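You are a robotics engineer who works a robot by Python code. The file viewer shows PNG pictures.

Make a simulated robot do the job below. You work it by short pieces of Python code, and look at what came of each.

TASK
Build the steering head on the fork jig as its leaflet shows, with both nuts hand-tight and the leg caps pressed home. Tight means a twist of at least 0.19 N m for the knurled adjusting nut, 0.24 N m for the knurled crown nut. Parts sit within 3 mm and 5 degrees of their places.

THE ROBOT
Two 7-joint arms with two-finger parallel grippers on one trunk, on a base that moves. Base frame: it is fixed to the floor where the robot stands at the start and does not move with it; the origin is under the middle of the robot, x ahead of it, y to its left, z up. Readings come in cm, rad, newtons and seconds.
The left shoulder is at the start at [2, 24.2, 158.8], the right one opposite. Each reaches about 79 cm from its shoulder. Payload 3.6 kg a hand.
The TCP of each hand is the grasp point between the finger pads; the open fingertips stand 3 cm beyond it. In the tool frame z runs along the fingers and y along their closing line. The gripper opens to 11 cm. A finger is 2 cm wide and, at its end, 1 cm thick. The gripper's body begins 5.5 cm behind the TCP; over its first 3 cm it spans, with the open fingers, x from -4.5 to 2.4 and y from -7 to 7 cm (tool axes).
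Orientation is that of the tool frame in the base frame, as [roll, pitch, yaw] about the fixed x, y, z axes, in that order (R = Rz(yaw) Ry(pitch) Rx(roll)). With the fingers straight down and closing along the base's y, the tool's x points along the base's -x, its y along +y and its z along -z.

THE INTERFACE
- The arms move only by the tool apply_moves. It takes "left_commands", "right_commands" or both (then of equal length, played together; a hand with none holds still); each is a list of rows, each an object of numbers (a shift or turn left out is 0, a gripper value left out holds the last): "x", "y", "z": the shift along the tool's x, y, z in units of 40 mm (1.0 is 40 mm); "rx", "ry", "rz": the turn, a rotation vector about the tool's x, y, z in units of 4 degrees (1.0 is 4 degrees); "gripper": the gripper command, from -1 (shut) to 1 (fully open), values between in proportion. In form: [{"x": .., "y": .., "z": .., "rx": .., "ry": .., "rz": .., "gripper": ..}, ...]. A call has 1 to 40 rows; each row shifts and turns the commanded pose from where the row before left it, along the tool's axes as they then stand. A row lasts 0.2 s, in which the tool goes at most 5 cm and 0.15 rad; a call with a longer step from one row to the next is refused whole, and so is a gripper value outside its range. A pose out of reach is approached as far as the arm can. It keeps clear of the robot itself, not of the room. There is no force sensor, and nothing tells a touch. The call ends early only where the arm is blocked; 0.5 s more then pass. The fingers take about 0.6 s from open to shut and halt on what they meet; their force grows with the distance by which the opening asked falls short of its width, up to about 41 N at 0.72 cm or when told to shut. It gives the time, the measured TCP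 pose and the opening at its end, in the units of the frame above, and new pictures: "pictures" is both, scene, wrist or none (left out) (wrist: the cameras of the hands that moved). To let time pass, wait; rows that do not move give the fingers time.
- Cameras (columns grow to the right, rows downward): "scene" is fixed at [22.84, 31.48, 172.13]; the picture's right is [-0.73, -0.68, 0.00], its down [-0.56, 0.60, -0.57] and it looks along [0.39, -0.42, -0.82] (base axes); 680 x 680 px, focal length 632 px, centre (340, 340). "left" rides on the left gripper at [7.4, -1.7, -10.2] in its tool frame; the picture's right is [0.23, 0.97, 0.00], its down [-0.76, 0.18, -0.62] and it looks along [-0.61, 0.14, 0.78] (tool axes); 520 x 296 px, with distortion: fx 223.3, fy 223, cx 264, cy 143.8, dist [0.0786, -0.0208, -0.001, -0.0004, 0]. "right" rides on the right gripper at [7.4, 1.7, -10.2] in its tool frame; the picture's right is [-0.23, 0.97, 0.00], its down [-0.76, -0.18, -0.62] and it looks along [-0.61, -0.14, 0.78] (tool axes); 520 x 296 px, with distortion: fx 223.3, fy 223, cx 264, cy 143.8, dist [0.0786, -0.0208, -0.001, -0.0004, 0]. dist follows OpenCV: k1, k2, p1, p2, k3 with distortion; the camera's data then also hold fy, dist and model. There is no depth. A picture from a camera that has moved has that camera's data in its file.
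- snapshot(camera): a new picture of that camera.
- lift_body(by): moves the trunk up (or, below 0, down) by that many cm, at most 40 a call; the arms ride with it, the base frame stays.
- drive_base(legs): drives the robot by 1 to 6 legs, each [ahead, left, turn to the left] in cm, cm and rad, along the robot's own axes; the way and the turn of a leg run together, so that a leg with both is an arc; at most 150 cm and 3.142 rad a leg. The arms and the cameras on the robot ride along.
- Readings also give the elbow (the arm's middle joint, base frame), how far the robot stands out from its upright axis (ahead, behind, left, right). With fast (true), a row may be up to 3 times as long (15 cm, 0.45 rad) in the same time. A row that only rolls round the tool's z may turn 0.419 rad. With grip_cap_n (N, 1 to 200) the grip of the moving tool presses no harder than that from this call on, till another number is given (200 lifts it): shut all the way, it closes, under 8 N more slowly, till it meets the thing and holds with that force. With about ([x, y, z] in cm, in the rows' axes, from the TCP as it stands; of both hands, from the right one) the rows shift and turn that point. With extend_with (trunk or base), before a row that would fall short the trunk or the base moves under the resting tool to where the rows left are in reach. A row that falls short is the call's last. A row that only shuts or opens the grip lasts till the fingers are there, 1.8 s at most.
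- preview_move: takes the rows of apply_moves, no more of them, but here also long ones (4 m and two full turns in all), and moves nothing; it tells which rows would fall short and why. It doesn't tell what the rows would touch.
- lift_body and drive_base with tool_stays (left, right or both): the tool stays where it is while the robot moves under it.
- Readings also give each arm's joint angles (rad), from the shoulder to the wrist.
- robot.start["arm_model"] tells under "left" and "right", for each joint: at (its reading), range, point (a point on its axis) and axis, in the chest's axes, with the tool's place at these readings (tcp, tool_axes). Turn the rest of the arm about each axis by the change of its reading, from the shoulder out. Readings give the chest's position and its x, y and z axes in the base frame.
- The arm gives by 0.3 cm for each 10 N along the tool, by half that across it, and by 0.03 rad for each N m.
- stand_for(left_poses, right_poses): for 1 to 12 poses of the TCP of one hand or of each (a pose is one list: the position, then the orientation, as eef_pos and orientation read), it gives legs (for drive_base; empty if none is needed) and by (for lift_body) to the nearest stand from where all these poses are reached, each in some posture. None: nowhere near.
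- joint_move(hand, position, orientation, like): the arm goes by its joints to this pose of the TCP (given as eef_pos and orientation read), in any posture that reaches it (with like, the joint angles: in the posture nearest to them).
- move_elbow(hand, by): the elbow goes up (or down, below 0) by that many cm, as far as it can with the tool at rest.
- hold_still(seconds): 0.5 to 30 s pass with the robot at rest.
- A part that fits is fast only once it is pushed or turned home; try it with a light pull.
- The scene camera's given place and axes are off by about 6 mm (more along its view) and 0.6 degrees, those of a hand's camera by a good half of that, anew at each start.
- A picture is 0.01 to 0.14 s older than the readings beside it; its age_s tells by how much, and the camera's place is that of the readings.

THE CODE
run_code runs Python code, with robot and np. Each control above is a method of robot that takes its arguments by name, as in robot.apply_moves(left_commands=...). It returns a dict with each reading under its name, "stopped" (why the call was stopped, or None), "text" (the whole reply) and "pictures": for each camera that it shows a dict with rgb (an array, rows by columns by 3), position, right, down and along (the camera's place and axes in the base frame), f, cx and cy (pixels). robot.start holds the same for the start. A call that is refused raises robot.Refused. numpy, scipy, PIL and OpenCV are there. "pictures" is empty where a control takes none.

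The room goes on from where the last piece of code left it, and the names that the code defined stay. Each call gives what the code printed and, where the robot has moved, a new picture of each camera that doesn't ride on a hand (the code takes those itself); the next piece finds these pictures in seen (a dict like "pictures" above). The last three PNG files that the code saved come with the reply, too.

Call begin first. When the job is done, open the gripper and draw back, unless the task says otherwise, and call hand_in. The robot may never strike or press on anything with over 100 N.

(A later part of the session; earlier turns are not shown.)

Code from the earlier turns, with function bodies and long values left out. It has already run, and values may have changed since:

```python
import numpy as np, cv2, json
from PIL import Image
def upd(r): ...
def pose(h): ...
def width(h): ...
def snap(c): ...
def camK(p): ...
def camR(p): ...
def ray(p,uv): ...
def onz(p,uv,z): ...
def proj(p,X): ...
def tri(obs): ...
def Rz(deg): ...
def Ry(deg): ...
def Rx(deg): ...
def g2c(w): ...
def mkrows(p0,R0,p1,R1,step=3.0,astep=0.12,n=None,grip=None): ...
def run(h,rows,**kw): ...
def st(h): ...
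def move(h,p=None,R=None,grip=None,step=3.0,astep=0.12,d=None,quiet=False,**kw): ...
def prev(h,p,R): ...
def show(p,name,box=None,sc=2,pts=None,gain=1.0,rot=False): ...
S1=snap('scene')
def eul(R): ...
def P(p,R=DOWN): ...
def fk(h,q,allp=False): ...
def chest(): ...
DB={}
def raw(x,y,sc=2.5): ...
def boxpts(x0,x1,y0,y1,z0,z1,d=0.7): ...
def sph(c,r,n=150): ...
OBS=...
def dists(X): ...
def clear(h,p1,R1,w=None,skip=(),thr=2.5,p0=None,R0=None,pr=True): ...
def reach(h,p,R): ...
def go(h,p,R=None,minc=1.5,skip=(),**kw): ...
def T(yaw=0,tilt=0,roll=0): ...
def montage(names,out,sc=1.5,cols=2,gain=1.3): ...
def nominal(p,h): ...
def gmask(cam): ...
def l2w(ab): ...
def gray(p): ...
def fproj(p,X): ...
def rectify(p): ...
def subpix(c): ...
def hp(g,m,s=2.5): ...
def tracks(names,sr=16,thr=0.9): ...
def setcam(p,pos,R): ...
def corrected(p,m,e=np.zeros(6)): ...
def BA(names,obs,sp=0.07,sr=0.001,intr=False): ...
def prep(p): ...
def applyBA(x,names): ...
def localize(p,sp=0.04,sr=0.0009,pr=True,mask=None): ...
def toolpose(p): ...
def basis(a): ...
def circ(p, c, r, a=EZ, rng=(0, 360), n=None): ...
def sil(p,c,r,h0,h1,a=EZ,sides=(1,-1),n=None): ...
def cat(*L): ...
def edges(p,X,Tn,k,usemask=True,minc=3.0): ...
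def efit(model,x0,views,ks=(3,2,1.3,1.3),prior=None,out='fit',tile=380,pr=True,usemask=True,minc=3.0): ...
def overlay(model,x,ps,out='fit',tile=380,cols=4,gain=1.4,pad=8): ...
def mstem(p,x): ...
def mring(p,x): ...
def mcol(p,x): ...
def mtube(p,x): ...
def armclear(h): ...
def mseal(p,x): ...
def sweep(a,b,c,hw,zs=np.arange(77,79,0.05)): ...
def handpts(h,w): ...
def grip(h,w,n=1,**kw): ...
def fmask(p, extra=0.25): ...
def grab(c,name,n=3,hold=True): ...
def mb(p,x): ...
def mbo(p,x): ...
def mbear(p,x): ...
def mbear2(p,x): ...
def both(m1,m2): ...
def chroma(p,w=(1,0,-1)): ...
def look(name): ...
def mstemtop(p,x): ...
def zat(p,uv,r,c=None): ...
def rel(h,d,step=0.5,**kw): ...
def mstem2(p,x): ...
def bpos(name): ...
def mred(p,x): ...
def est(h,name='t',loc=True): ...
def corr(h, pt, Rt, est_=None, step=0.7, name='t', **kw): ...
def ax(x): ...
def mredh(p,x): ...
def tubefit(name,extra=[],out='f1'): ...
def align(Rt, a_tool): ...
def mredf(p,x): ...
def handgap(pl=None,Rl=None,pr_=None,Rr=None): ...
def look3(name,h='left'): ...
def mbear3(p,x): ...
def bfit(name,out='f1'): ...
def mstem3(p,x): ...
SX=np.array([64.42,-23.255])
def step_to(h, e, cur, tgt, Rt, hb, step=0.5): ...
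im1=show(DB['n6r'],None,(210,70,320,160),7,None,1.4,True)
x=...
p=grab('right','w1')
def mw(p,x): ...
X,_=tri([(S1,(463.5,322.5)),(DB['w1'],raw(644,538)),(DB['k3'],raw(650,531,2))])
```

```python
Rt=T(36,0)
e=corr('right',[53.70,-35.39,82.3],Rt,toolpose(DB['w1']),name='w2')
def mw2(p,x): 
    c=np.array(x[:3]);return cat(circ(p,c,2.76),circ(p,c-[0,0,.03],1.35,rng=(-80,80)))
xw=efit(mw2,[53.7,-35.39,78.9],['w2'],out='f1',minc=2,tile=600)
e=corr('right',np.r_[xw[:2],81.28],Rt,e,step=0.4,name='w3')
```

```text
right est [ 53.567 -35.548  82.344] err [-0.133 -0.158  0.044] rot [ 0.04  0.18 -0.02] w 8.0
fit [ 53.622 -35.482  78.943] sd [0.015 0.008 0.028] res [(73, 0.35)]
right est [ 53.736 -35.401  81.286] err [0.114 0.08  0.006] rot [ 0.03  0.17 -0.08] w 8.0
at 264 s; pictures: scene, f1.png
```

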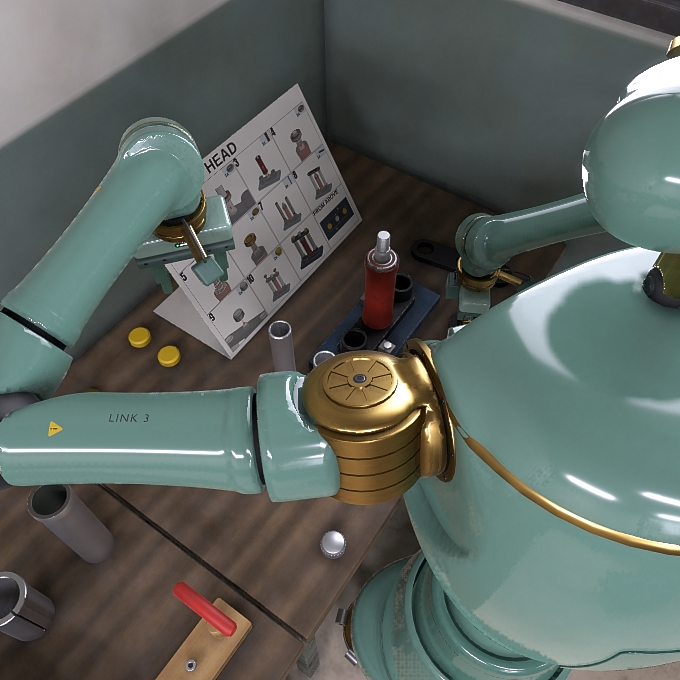

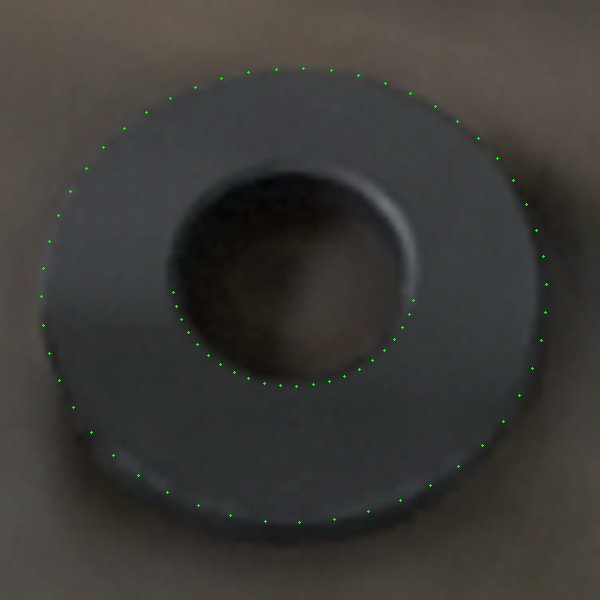

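```python
grip('right',6.2);grip('right',0,grip_cap_n=30)
p=grab('right','w4')
rel('right',[0,0,3],0.7);p=grab('right','w5');tp,tR=toolpose(p)
xw=efit(mw2,tp-[0,0,2.35],['w5'],out='f1',minc=2,tile=600);print('in tool',tR.T@(xw-tp))
go('right',[53.7,-35.3,109],Rt)
go('right',np.r_[SX,109],Rt);st('right');armclear('right')
PL=np.array([68.5,-11.5,104.5]);RLV=T(-105,45)
for PL,RLV in [(np.array([61.5,-11.5,105]),T(-75,45)),(np.array([64,-11,105]),T(-85,45)),(np.array([60,-12,106]),T(-65,45))]:
    print([handgap(PL,RLV,np.r_[SX,z],Rt) for z in(109,105,101)],clear('left',PL,RLV,p0=PL,R0=RLV),reach('left',PL,RLV))
```

```text
grip 6.19
grip 5.48
right moved [0.07 0.17 3.1 ] asked [0 0 3] now [ 53.74 -35.31  84.38] drot [ 0.06  0.11 -0.11] w 5.48
fit [ 53.935 -35.229  81.626] sd [0.012 0.008 0.025] res [(55, 0.16)]
in tool [-0.212  0.012  2.679]
right at [ 53.75 -35.41 109.1 ] err [ 0.05 -0.11  0.1 ] rot err [ 0.17  0.12 -0.04] w 5.48
right at [ 64.46 -23.31 108.76] err [ 0.04  -0.055 -0.24 ] rot err [-0.3   0.06  0.07] w 5.48
right p [ 64.46 -23.31 108.76] z [-0.001 -0.005 -1.   ] y [-0.589  0.808 -0.004] w 5.48 q [1.857, -0.086, -1.709, 1.257, 2.354, -1.798, 0.702] el [41.79, -41.1, 129.45] chest [24.04, -8.36, 124.49] t 271.8
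arm right {}
left hand would fall short: row 5, 6, 7, 8 (row 5: joint 4 at its end (1 is at the shoulder); short by 1.5 cm and 0.07 rad; the last pose is in reach with the trunk moved by 5.0 cm; with extend_with the robot looks for a place from which the rows are in reach)
[5.26, 4.68, 3.25] 6.080637049034585 False
[5.24, 4.65, 3.63] 6.941318884402344 True
left hand would fall short: row 4, 5, 6, 7 (row 4: joint 4 at its end (1 is at the shoulder); short by 2.3 cm and 0.087 rad; the last pose is in reach with the trunk moved by 10.0 cm; with extend_with the robot looks for a place from which the rows are in reach)
[5.25, 4.96, 2.52] 7.437564870836056 False
at 272 s; pictures: scene, f1.png
```

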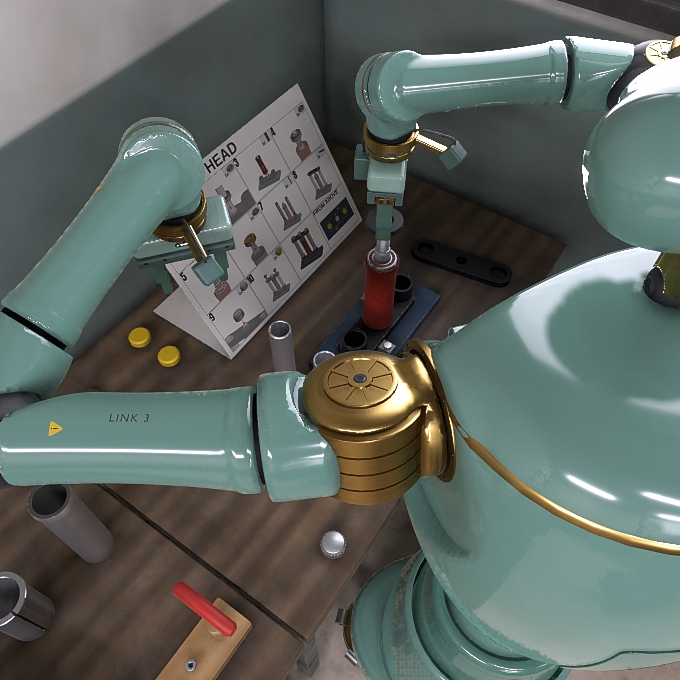

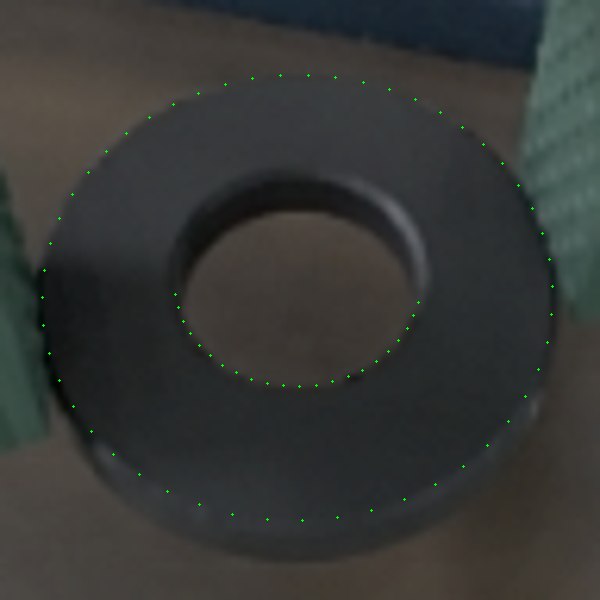

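```python
grip('left',11)
PL=np.array([65.5,-10.5,106]);RLV=T(-90,48)
print([handgap(PL,RLV,np.r_[SX,z],Rt) for z in(109,105,101)])
go('left',PL,RLV);armclear('left');st('left')
e=corr('right',np.r_[SX,107.2],Rt)
a,b,s=look3('w6')
show(a,'r1',rot=True,sc=2.5,gain=1.3)
def mw3(p,x):
    c=np.array(x[:3]);A=ax(x);L=[circ(p,c,2.77,A,rng=(100,260)),circ(p,c-A*(x[5]-.03),2.77,A,rng=(-75,75))]
    if p['cam']=='right': L.append(circ(p,c-A*.03,1.33,A,rng=(-80,80)));L.append(circ(p,c-A*(x[5]-.03),1.33,A,rng=(130,230)))
    return cat(*L)
tp,tR=toolpose(b)
x=efit(mw3,np.r_[tp+tR@[-0.1,0.05,2.5],0,0,0.6],[a,b,s],out='f1',tile=520,minc=2);print('in tool',tR.T@(x[:3]-tp),tR.T@ax(x))
```

```text
grip 11.01
[5.72, 5.53, 3.99]
left at [ 65.21 -10.45 106.05] err [-0.29  0.05  0.05] rot err [-0.53 -0.1  -0.05] w 11.01
arm left {}
left p [ 65.21 -10.45 106.05] z [ 0.    -0.749 -0.662] y [ 1.    -0.001  0.002] w 11.01 q [0.92, 1.339, -0.976, 2.36, 1.635, -0.859, 0.152] el [61.06, 32.47, 118.74] chest [24.08, -8.32, 124.49] t 275.3
right est [ 64.395 -23.354 107.273] err [-0.025 -0.099  0.073] rot [ 0.06 -0.13 -0.05] w 5.48
fit [ 64.399 -23.282 104.835   0.005   0.015   0.817] sd [0.007 0.007 0.011 0.004 0.005 0.013] res [(37, 0.29), (72, 0.18), (39, 0.27)]
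in tool [-0.038  0.061  2.446] [-0.016  0.008 -1.   ]
at 278 s; pictures: scene, r1.png, f1.png
```

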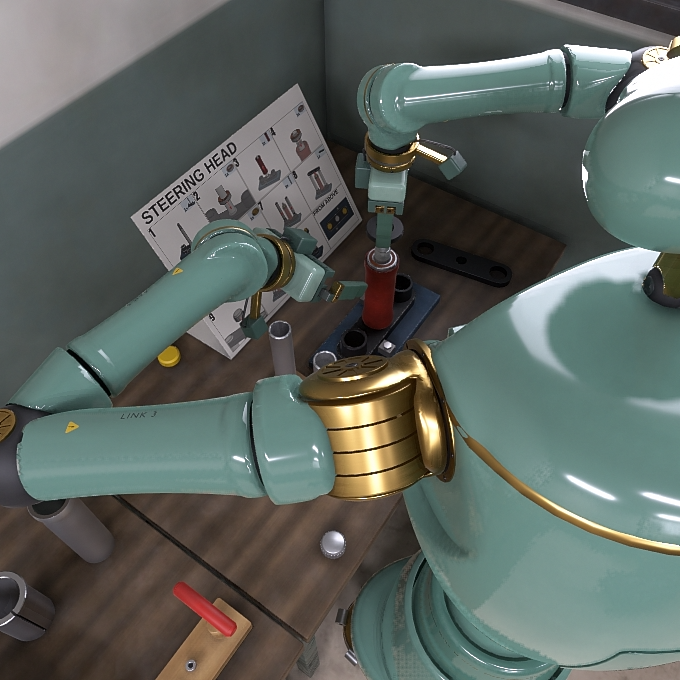

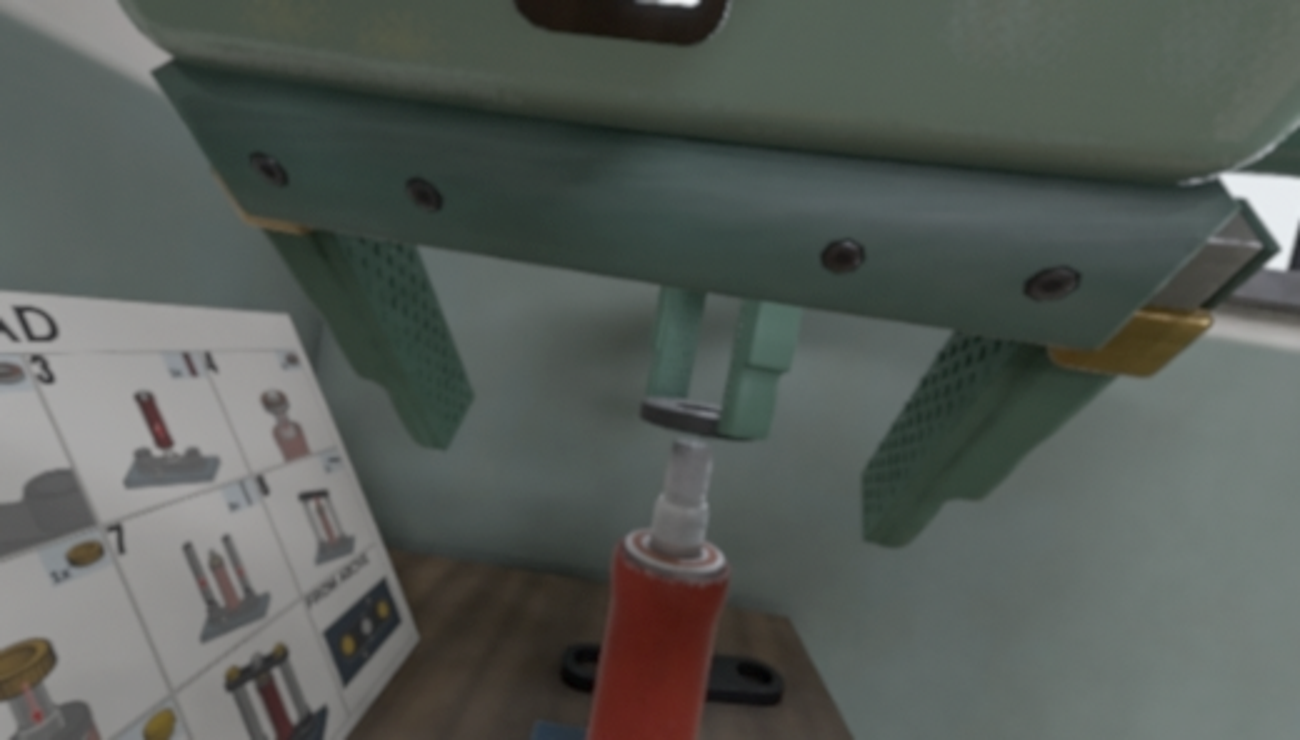

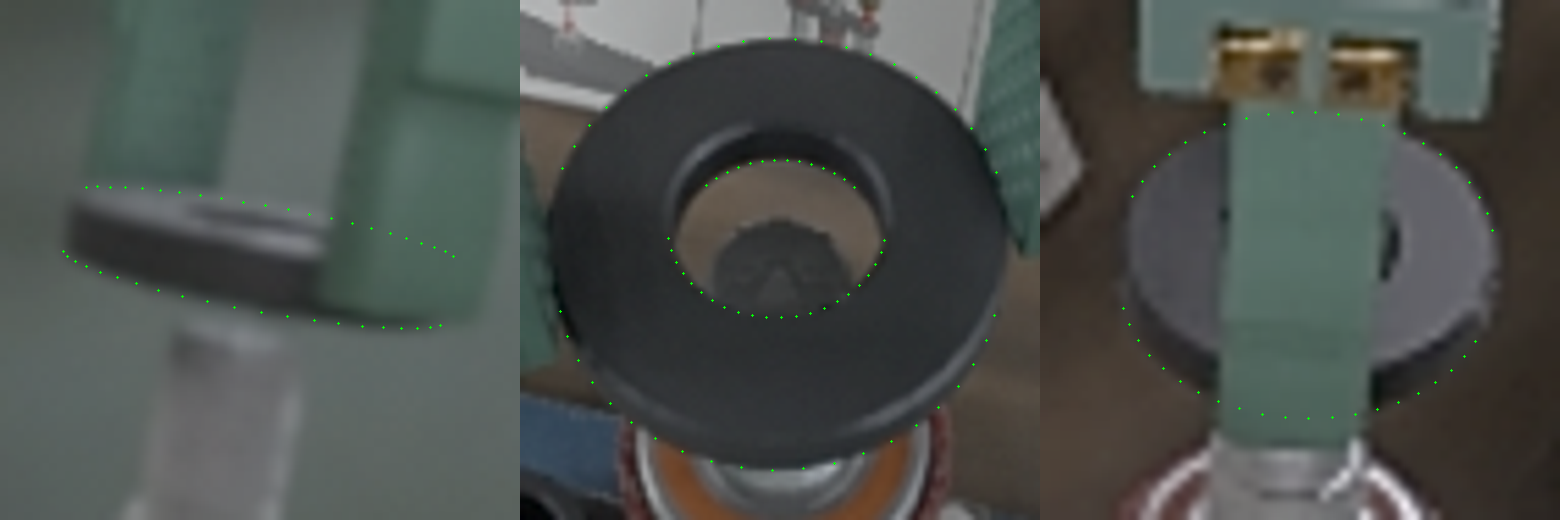

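```python
HW_=np.array([-0.04,0.06,2.45])
def wfit(name,out='f1'):
    a,b,s=look3(name);tp,tR=toolpose(b);c0=tp+tR@HW_
    x=efit(mw3,np.r_[c0,0,0,0.8],[a,b,s],out=out,tile=500,ks=(2,1.3,1.3),pr=False,prior=[1,1,1,.005,.005,.001],minc=2)
    print('pred',c0,'fit',x,'w',width('right'));return x,(tp,tR)
step_to('right',(tp,tR),x[:3],np.r_[SX,102.1],Rt,HW_);x,e=wfit('w7',None)
step_to('right',e,x[:3],np.r_[SX,101.45],Rt,HW_,0.25);x,e=wfit('w8')
if np.hypot(*(x[:2]-SX))<0.09:
    for k in range(2):
        rel('right',[0,0,-0.9],0.25);x,e=wfit('w9')
```

```text
pred [ 64.477 -23.199 102.112] fit [ 64.498 -23.218 102.079   0.      0.005   0.8  ] w 5.48
pred [ 64.402 -23.215 101.452] fit [ 64.419 -23.193 101.385  -0.002   0.016   0.8  ] w 5.48
right moved [-0.19 -0.03 -0.88] asked [ 0.   0.  -0.9] now [ 64.31 -23.41 103.01] drot [-0.03 -0.17 -0.  ] w 5.48
pred [ 64.353 -23.283 100.581] fit [ 64.363 -23.28  100.584   0.002   0.018   0.8  ] w 5.48
right moved [ 0.02  0.04 -0.98] asked [ 0.   0.  -0.9] now [ 64.33 -23.37 102.03] drot [-0.14  0.6  -0.11] w 5.48
pred [ 64.387 -23.246  99.578] fit [ 64.357 -23.276  99.656   0.017   0.014   0.8  ] w 5.48
at 284 s; pictures: scene, f1.png
```

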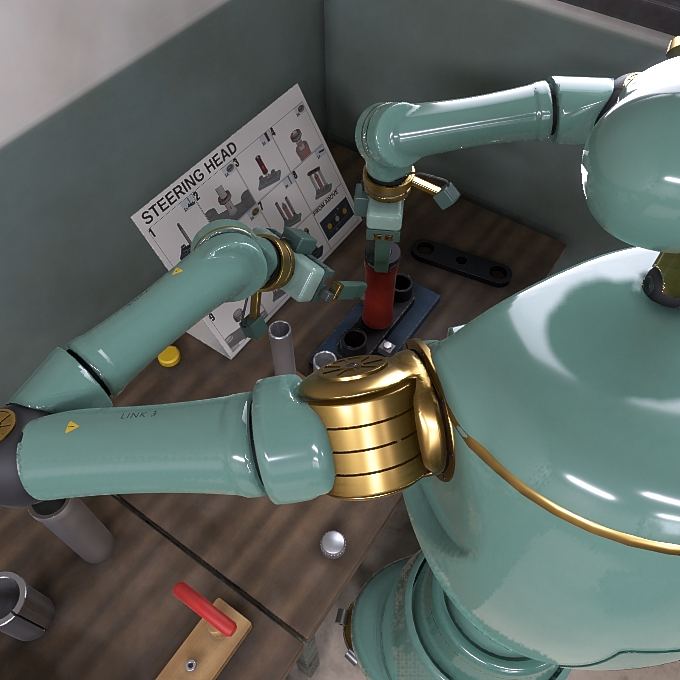

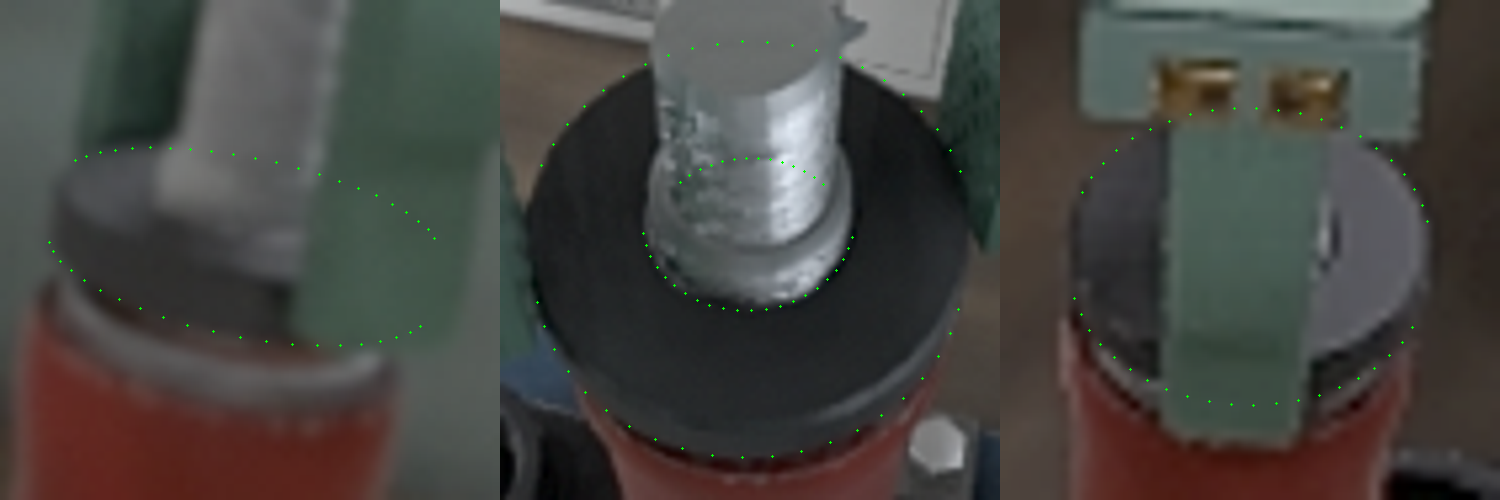

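```python
rel('right',[0.03,0,-0.4],0.2);x,e=wfit('w9',None)
rel('right',[0,0,-0.35],0.15);x,e=wfit('w9',None)
grip('right',7.0);rel('right',[0,0,7],1.2)
a,b,s=look3('wa')
def mw4(p,x):
    c=np.array(x[:3]);A=ax(x);return cat(circ(p,c,2.77,A,rng=(95,135)),circ(p,c,2.77,A,rng=(225,265)),circ(p,c-A*0.77,2.77,A,rng=(-75,75)),sil(p,c,2.8,-.7,-.1,A,n=4))
x=efit(mw4,np.r_[SX,99.05,0,0],[a,b,s],out='f1',tile=520,minc=2)
```

```text
right moved [ 0.15  0.16 -0.35] asked [ 0.03  0.   -0.4 ] now [ 64.48 -23.21 101.67] drot [-0.05  0.17  0.11] w 5.48
pred [ 64.421 -23.185  99.288] fit [ 64.412 -23.166  99.27    0.001   0.046   0.8  ] w 5.48
right moved [-0.13  0.01 -0.19] asked [ 0.    0.   -0.35] now [ 64.36 -23.2  101.49] drot [-0.21 -0.01  0.  ] w 5.48
pred [ 64.379 -23.193  99.112] fit [ 64.381 -23.174  99.101   0.015   0.026   0.8  ] w 5.48
grip 6.97
right moved [ 0.03 -0.02  7.02] asked [0 0 7] now [ 64.35 -23.25 108.32] drot [0. 0. 0.] w 6.97
fit [ 64.357 -23.159  99.056  -0.023   0.04 ] sd [0.01  0.009 0.013 0.007 0.009] res [(34, 0.53), (38, 0.32), (39, 0.31)]
at 290 s; pictures: scene, f1.png
```

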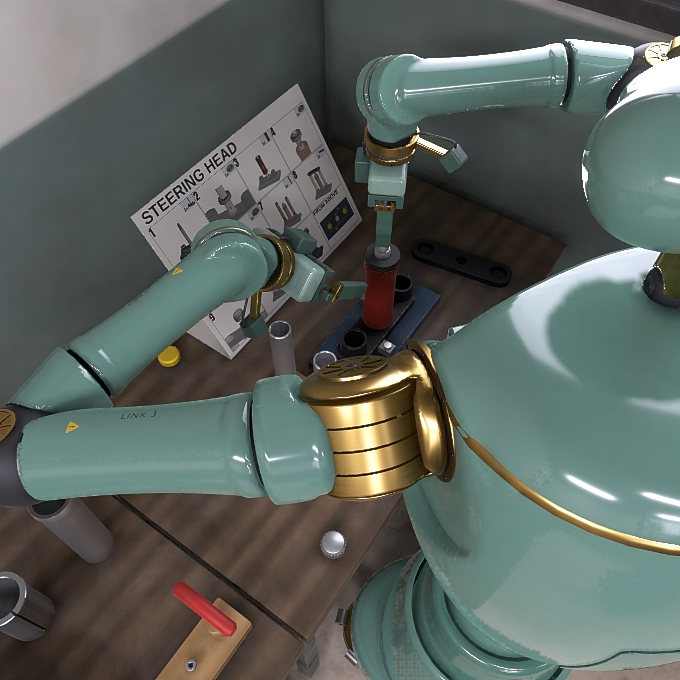

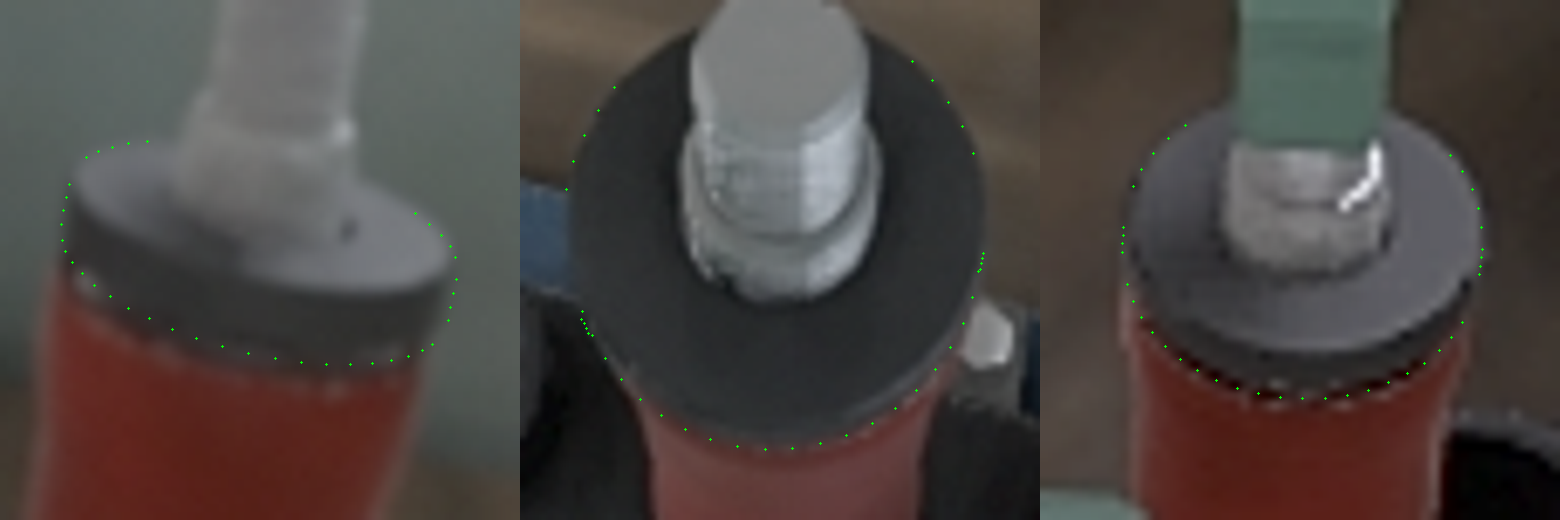

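```python
OBS['red']=('c',*SX,2.85,99.1)
go('left',[72,3,110],T(-50,25))
go('right',[58,-33,111],T(50,35));grip('right',11)
go('left',[80,16,105],T(-10,10))
r=upd(robot.lift_body(by=-5,tool_stays='both'));print(r['chest position'],r['stopped'])
X,_=tri([(S1,(89.5,400)),(DB['l3'],raw(1096-780,739-444,1.5))]);print(X,_)
grip('left',7)
RL=T(-20,0)
go('left',np.r_[X[:2],92],RL);armclear('left');p=grab('left','u0');localize(p)
go('left',np.r_[X[:2],85],RL);armclear('left');p=grab('left','u1');localize(p);st('left')
show(p,'r1',rot=True,sc=2.5,gain=1.2);
```

```text
left at [ 72.22   3.01 110.26] err [0.22 0.01 0.26] rot err [ 0.3  -0.06 -0.11] w 11.01
right at [ 58.   -33.21 111.05] err [ 0.   -0.21  0.05] rot err [ 0.07 -0.46  0.01] w 6.97
grip 10.95
left at [ 80.03  15.96 104.96] err [ 0.03 -0.04 -0.04] rot err [-0.07  0.45 -0.2 ] w 11.01
[25.31, -8.92, 119.76] None
[89.57  20.743 79.577] [array([0.3, 0.4]), array([-0.1,  0.6])]
grip 6.98
left at [89.66 20.77 91.85] err [ 0.09   0.027 -0.15 ] rot err [-0.29 -0.02 -0.09] w 6.98
arm left {'wallB': 3.8}
loc: too few 0
left at [89.75 20.62 85.  ] err [ 0.18  -0.123  0.   ] rot err [ 0.01 -0.25  0.37] w 6.98
arm left {'ntube': 7.8, 'wallB': 3.8}
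loc: too few 0
left p [89.71 20.63 85.04] z [-0.    -0.001 -1.   ] y [ 0.338  0.941 -0.001] w 6.98 q [0.855, 1.215, -0.871, 1.168, 1.852, -1.618, 0.564] el [62.69, 29.5, 110.92] chest [25.31, -8.92, 119.76] t 302.8
at 303 s; pictures: scene, r1.png
```

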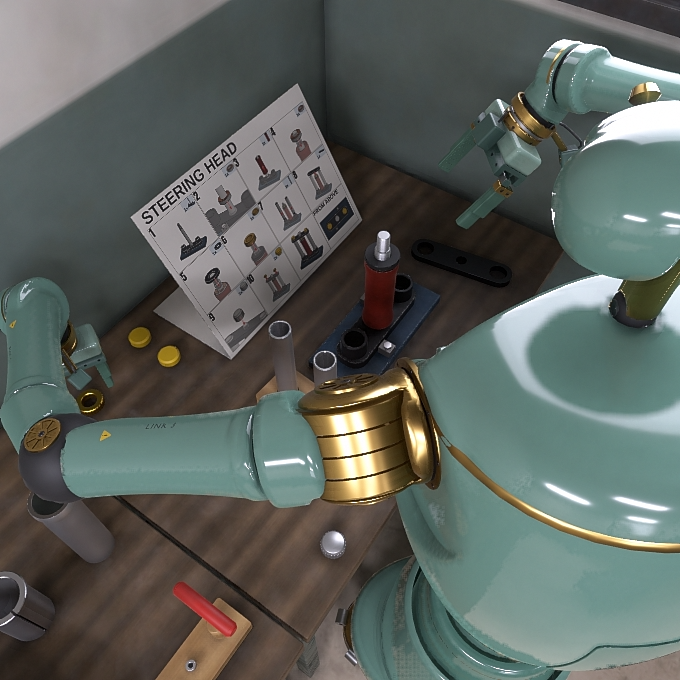

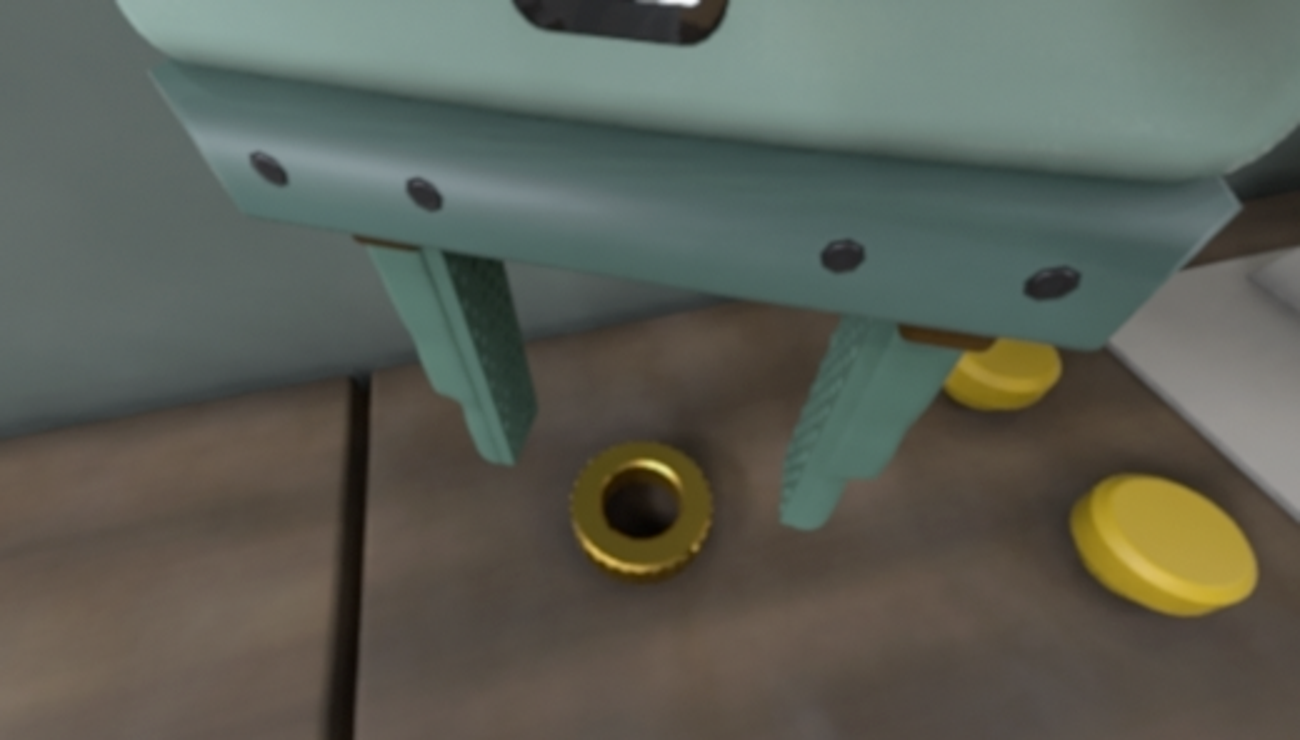

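```python
print('ntube',tri([(S1,(50,498)),(DB['l6'],raw(14,1586-1332,1.5))]))
print('wall',[onz(DB['u1'],raw(*a),78.06) for a in[(10,440),(350,378),(600,325),(720,300)]],[onz(S1,a,78.06) for a in[(15,418),(100,345),(150,300)]])
YW=(0.5,0.5,-1)
def mn(p,x):
    c=np.array(x[:3]);return cat(circ(p,c-[0,0,.05],x[3]-.04,rng=(95,265)),circ(p,c-[0,0,x[5]-.05],x[3]-.04,rng=(-70,70)),circ(p,c-[0,0,.04],x[4]+.03,rng=(-80,80)))
xn=efit(mn,[89.6,20.75,79.3,2.2,1.25,1.2],[chroma(n,YW) for n in['S1','u0','u1','l3','l4','l1','l0','b3']],out='f1',minc=2)
```

```text
ntube (array([69.98 , 33.865, 95.775]), [array([-0.8, -2.3]), array([ 0.8, -2.8])])
wall [array([95.701, 42.508, 78.06 ]), array([97.256, 31.699, 78.06 ]), array([99.101, 21.697, 78.06 ]), array([100.054,  16.185,  78.06 ])] [array([96.945, 31.037, 78.06 ]), array([99.039, 12.723, 78.06 ]), array([100.841,   0.192,  78.06 ])]
fit [89.476 20.776 79.669  2.108  1.564  0.862] sd [0.017 0.01  0.02  0.013 0.013 0.048] res [(52, 0.5), (20, 0.69), (22, 0.68), (42, 0.22), (42, 0.61), (48, 0.51), (41, 0.26), (60, 0.54)]
at 303 s; pictures: f1.png
```

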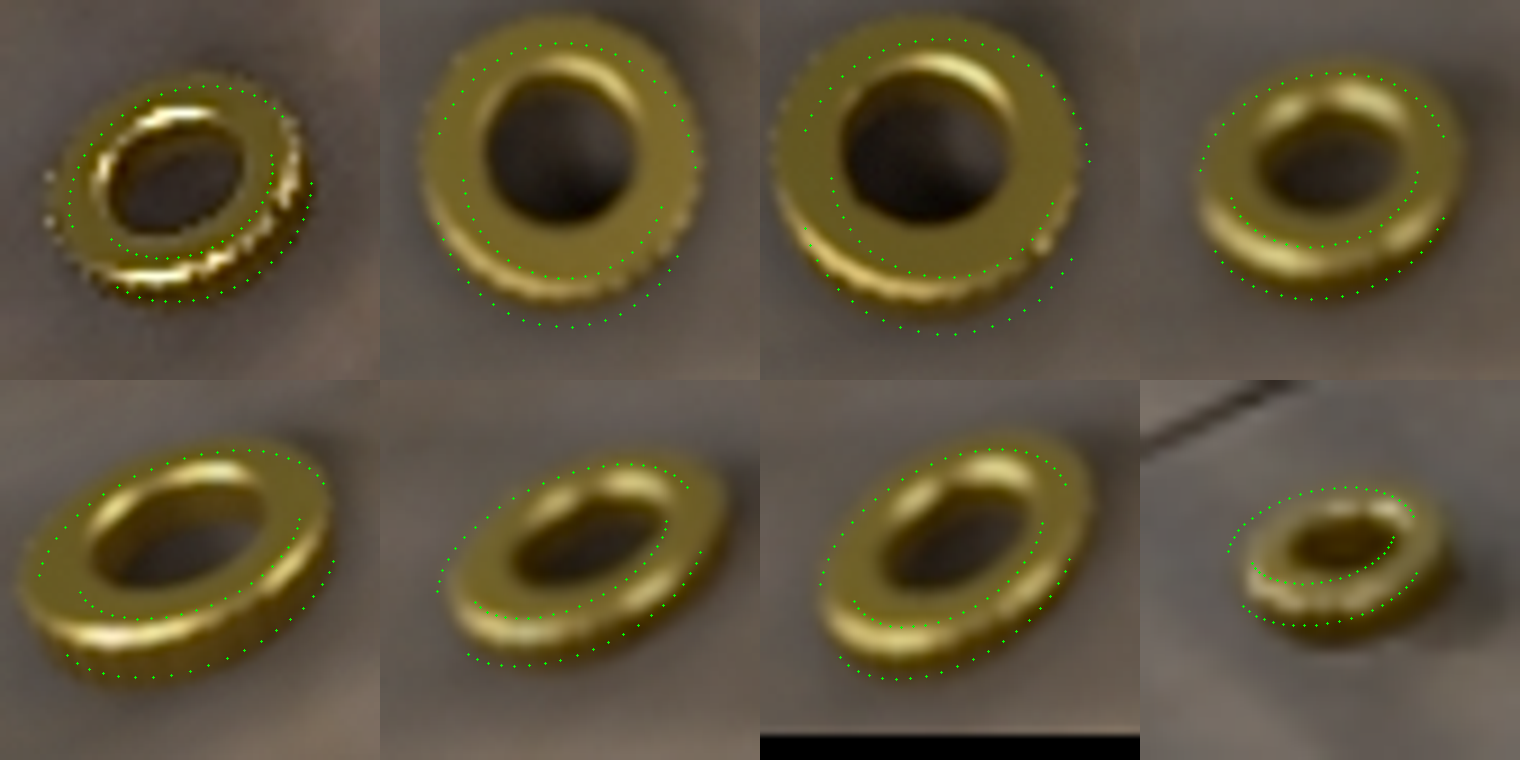

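```python
OBS['ntube']=('c',69.8,33,2.8,96)
X,_=tri([(S1,(89.3,399.3)),(DB['u1'],raw(641,504)),(DB['l4'],raw(187,1209-888,1.5))]);print(X,_)
xn=efit(mn,np.r_[X,2.25,1.25,1.2],[chroma(n,YW) for n in['S1','u0','u1','l3','l4','l1','l0','b3']],out='f1',minc=2,ks=(2,1.5,1.3,1.3))
```

```text
[89.695 20.892 79.68 ] [array([-0.9,  0.9]), array([-1.7, -0.1]), array([-0.7,  0.8])]
fit [89.961 20.8   79.318  2.259  1.187  0.37 ] sd [0.008 0.005 0.016 0.007 0.008 0.027] res [(66, 0.19), (66, 0.18), (45, 0.84), (62, 0.23), (52, 0.77), (64, 0.19), (63, 0.18), (66, 0.25)]
at 303 s; pictures: f1.png
```

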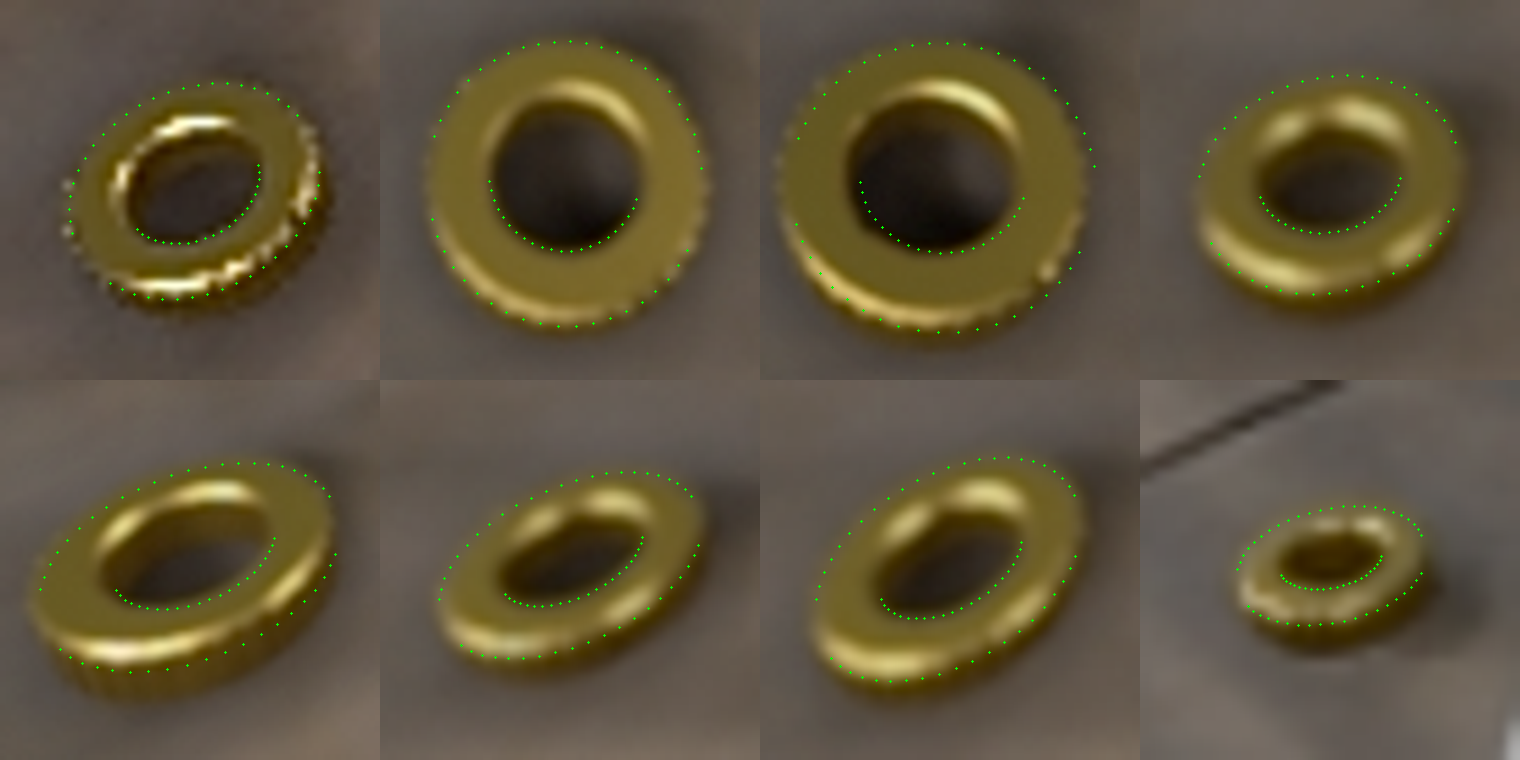

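```python
def mn2(p,x):
    c=np.array(x[:3]);return cat(circ(p,c-[0,0,.05],2.24,rng=(85,275)),circ(p,c-[0,0,.04],1.22,rng=(-80,80)))
def nutrel(name):
    p=DB[name];tp,tR=toolpose(p);x=efit(mn2,[89.95,20.82,79.27],[chroma(p,YW)],out='f1',minc=2,prior=[1,1,0.02],tile=500,pr=False);print('nut',x,'in tool',tR.T@(x-tp));return x
e=corr('left',[89.95,20.82,82.8],RL,toolpose(DB['u1']),name='u2');xn=nutrel('u2')
e=corr('left',xn+[0,0,2.7],RL,e,step=0.4,name='u3');xn=nutrel('u3')
e=corr('left',xn+[0,0,2.1],RL,e,step=0.3,name='u4');xn=nutrel('u4');armclear('left')
```

```text
left est [89.831 20.794 82.938] err [-0.119 -0.026  0.138] rot [ 0.01 -0.07  0.24] w 6.98
nut [90.001 20.884 79.368] in tool [-0.125  0.14   3.571]
left est [90.1   20.816 82.08 ] err [ 0.099 -0.068  0.012] rot [-0.   -0.04 -0.29] w 6.98
nut [90.024 20.815 79.316] in tool [ 0.072 -0.027  2.764]
left est [89.984 20.773 81.388] err [-0.041 -0.042 -0.028] rot [-0.07 -0.04  0.22] w 6.98
nut [90.041 20.861 79.329] in tool [-0.022  0.104  2.059]
arm left {'ntube': 5.2, 'wallB': 3.5}
at 307 s; pictures: scene, f1.png
```

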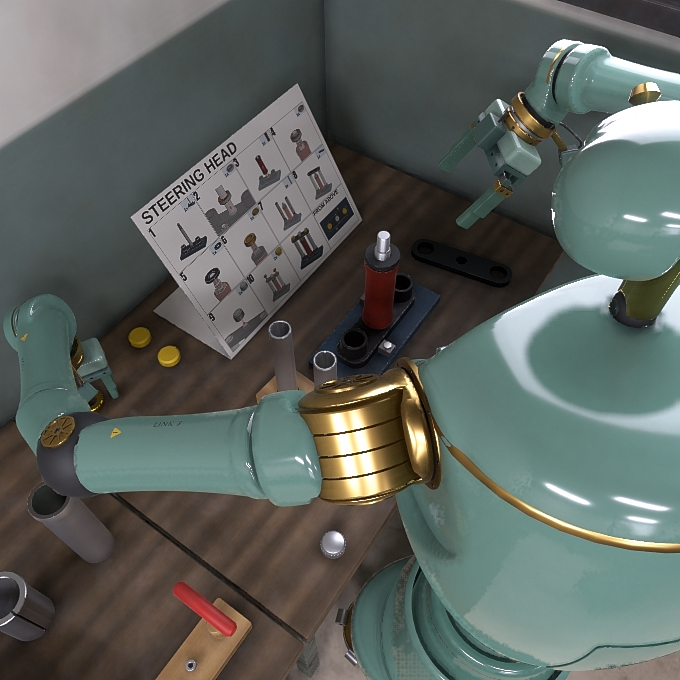

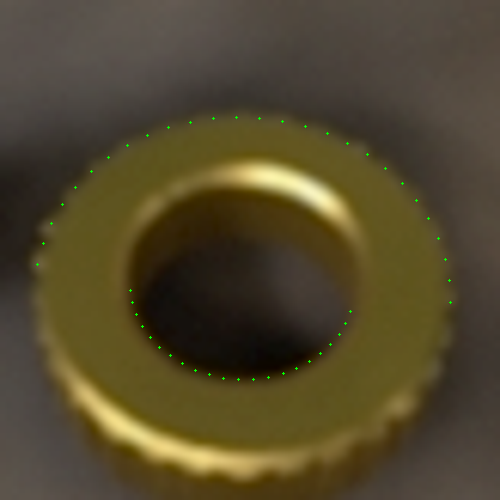

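```python
grip('left',5.2);grip('left',0,grip_cap_n=25)
grab('left','u5')
rel('left',[0,0,4],1.0);p=grab('left','u6');tp,tR=toolpose(p)
x=efit(mn2,tp-[0,0,2.06],[chroma(p,YW)],out='f1',minc=2,prior=[1,1,0.02],tile=500,pr=False);print('in tool',tR.T@(x-tp))
go('left',[84,17,108],RL)
r=upd(robot.lift_body(by=5,tool_stays='both'));print(r['chest position'],r['stopped'])
go('left',[72,0,111],RL)
for PV,RV in[(np.array([56.6,-34.4,102.5]),T(55,53)),(np.array([55.8,-35.5,102.5]),T(55,53)),(np.array([55.0,-36.7,102.]),T(55,53))]:
    print(PV,[min(handgap(np.r_[SX,z],T(y,0),PV,RV) for y in range(0,360,15)) for z in(107,104,102)])
```

```text
grip 5.2
grip 4.28
left moved [-0.03  0.02  4.03] asked [0 0 4] now [90.04 20.74 85.4 ] drot [-0.08  0.15 -0.06] w 4.28
in tool [0.11  0.032 2.015]
NEAR {('body', 'wallB'): 2.08}
left at [ 84.    17.07 107.76] err [ 0.    0.07 -0.24] rot err [ 0.07 -0.09 -0.2 ] w 4.28
[24.26, -8.22, 124.09] None
left at [ 72.06   0.   111.03] err [0.06 0.   0.03] rot err [-0.07  0.08  0.43] w 4.28
[ 56.6 -34.4 102.5] [7.65, 6.23, 5.15]
[ 55.8 -35.5 102.5] [8.91, 7.31, 6.38]
[ 55.  -36.7 102. ] [10.43, 8.8, 7.9]
at 317 s; pictures: scene, f1.png
```

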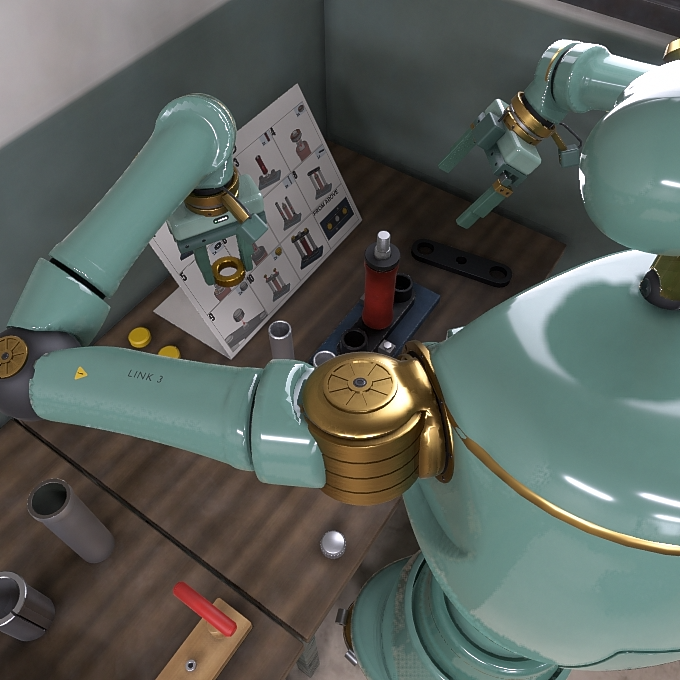

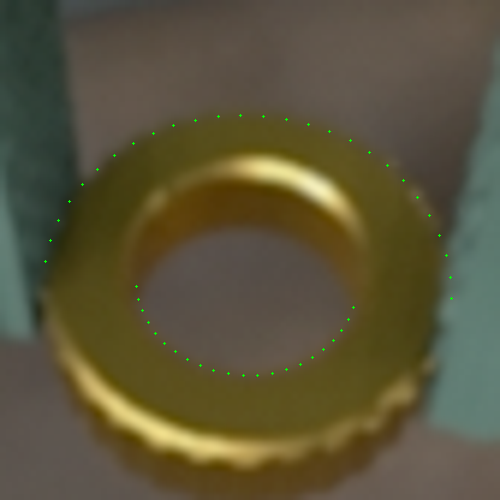

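```python
PV=np.array([56.6,-34.4,102.0]);RV=T(55,53)
go('right',PV,RV);p=grab('right','v0');localize(p)
show(p,'r1',(210,70,320,160),10,None,1.4,True)
RL=T(-15,0)
go('left',np.r_[SX,110],RL);st('left')
HN=np.array([0.1,0.04,2.03])
e=corr('left',np.r_[SX,105.2]-RL@HN,RL)
def mn3(p,x):
    c=np.array(x[:3]);A=ax(x)
    if p['cam']=='left': return cat(circ(p,c-A*.05,2.24,A,rng=(110,250)),circ(p,c-A*.04,1.22,A,rng=(-80,80)),circ(p,c-A*1.13,2.22,A,rng=(-50,50)))
    if p['cam']=='right': return cat(sil(p,c,2.27,-1.05,-.15,A,n=8),circ(p,c-A*1.16,2.22,A,rng=(-70,70),n=14))
    return cat(circ(p,c-A*.05,2.24,A,rng=(95,265)),circ(p,c-A*.04,1.22,A,rng=(-80,80)),circ(p,c-A*1.13,2.22,A,rng=(-70,70)))
def nfit(name,out='f1'):
    a,b,s=look3(name);tp,tR=toolpose(a);c0=tp+tR@HN
    x=efit(mn3,np.r_[c0,0,0],[chroma(q,YW) for q in(a,b,s)],out=out,tile=500,ks=(2,1.3,1.3),pr=False,prior=[1,1,1,.01,.01],minc=2)
    print('pred',c0,'fit',x,'in tool',tR.T@(x[:3]-tp),'w',width('left'));return x,(tp,tR)
x,e=nfit('v1')
```

```text
right at [ 56.71 -34.61 102.  ] err [ 0.11 -0.21  0.  ] rot err [-0.64  0.08 -0.24] w 10.95
loc 88 rms 0.06 [-0.     0.051  0.037] [ 0.08  -0.049  0.037]
left at [ 64.11 -23.41 109.99] err [-0.31  -0.155 -0.01 ] rot err [ 0.29 -0.14 -0.39] w 4.28
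left p [ 64.11 -23.41 109.99] z [ 0.002  0.005 -1.   ] y [0.265 0.964 0.006] w 4.28 q [1.576, 0.415, -1.295, 1.73, 2.358, -2.3, 2.421] el [68.67, 4.46, 122.14] chest [24.04, -8.31, 124.44] t 321.4
left est [ 64.454 -23.154 107.093] err [-0.052  0.166 -0.137] rot [-0.09  0.38  0.2 ] w 4.28
pred [ 64.348 -23.103 105.063] fit [ 64.442 -23.148 104.94   -0.028  -0.016] in tool [-0.003  0.02   2.152] w 4.28
at 325 s; pictures: scene, r1.png, f1.png
```

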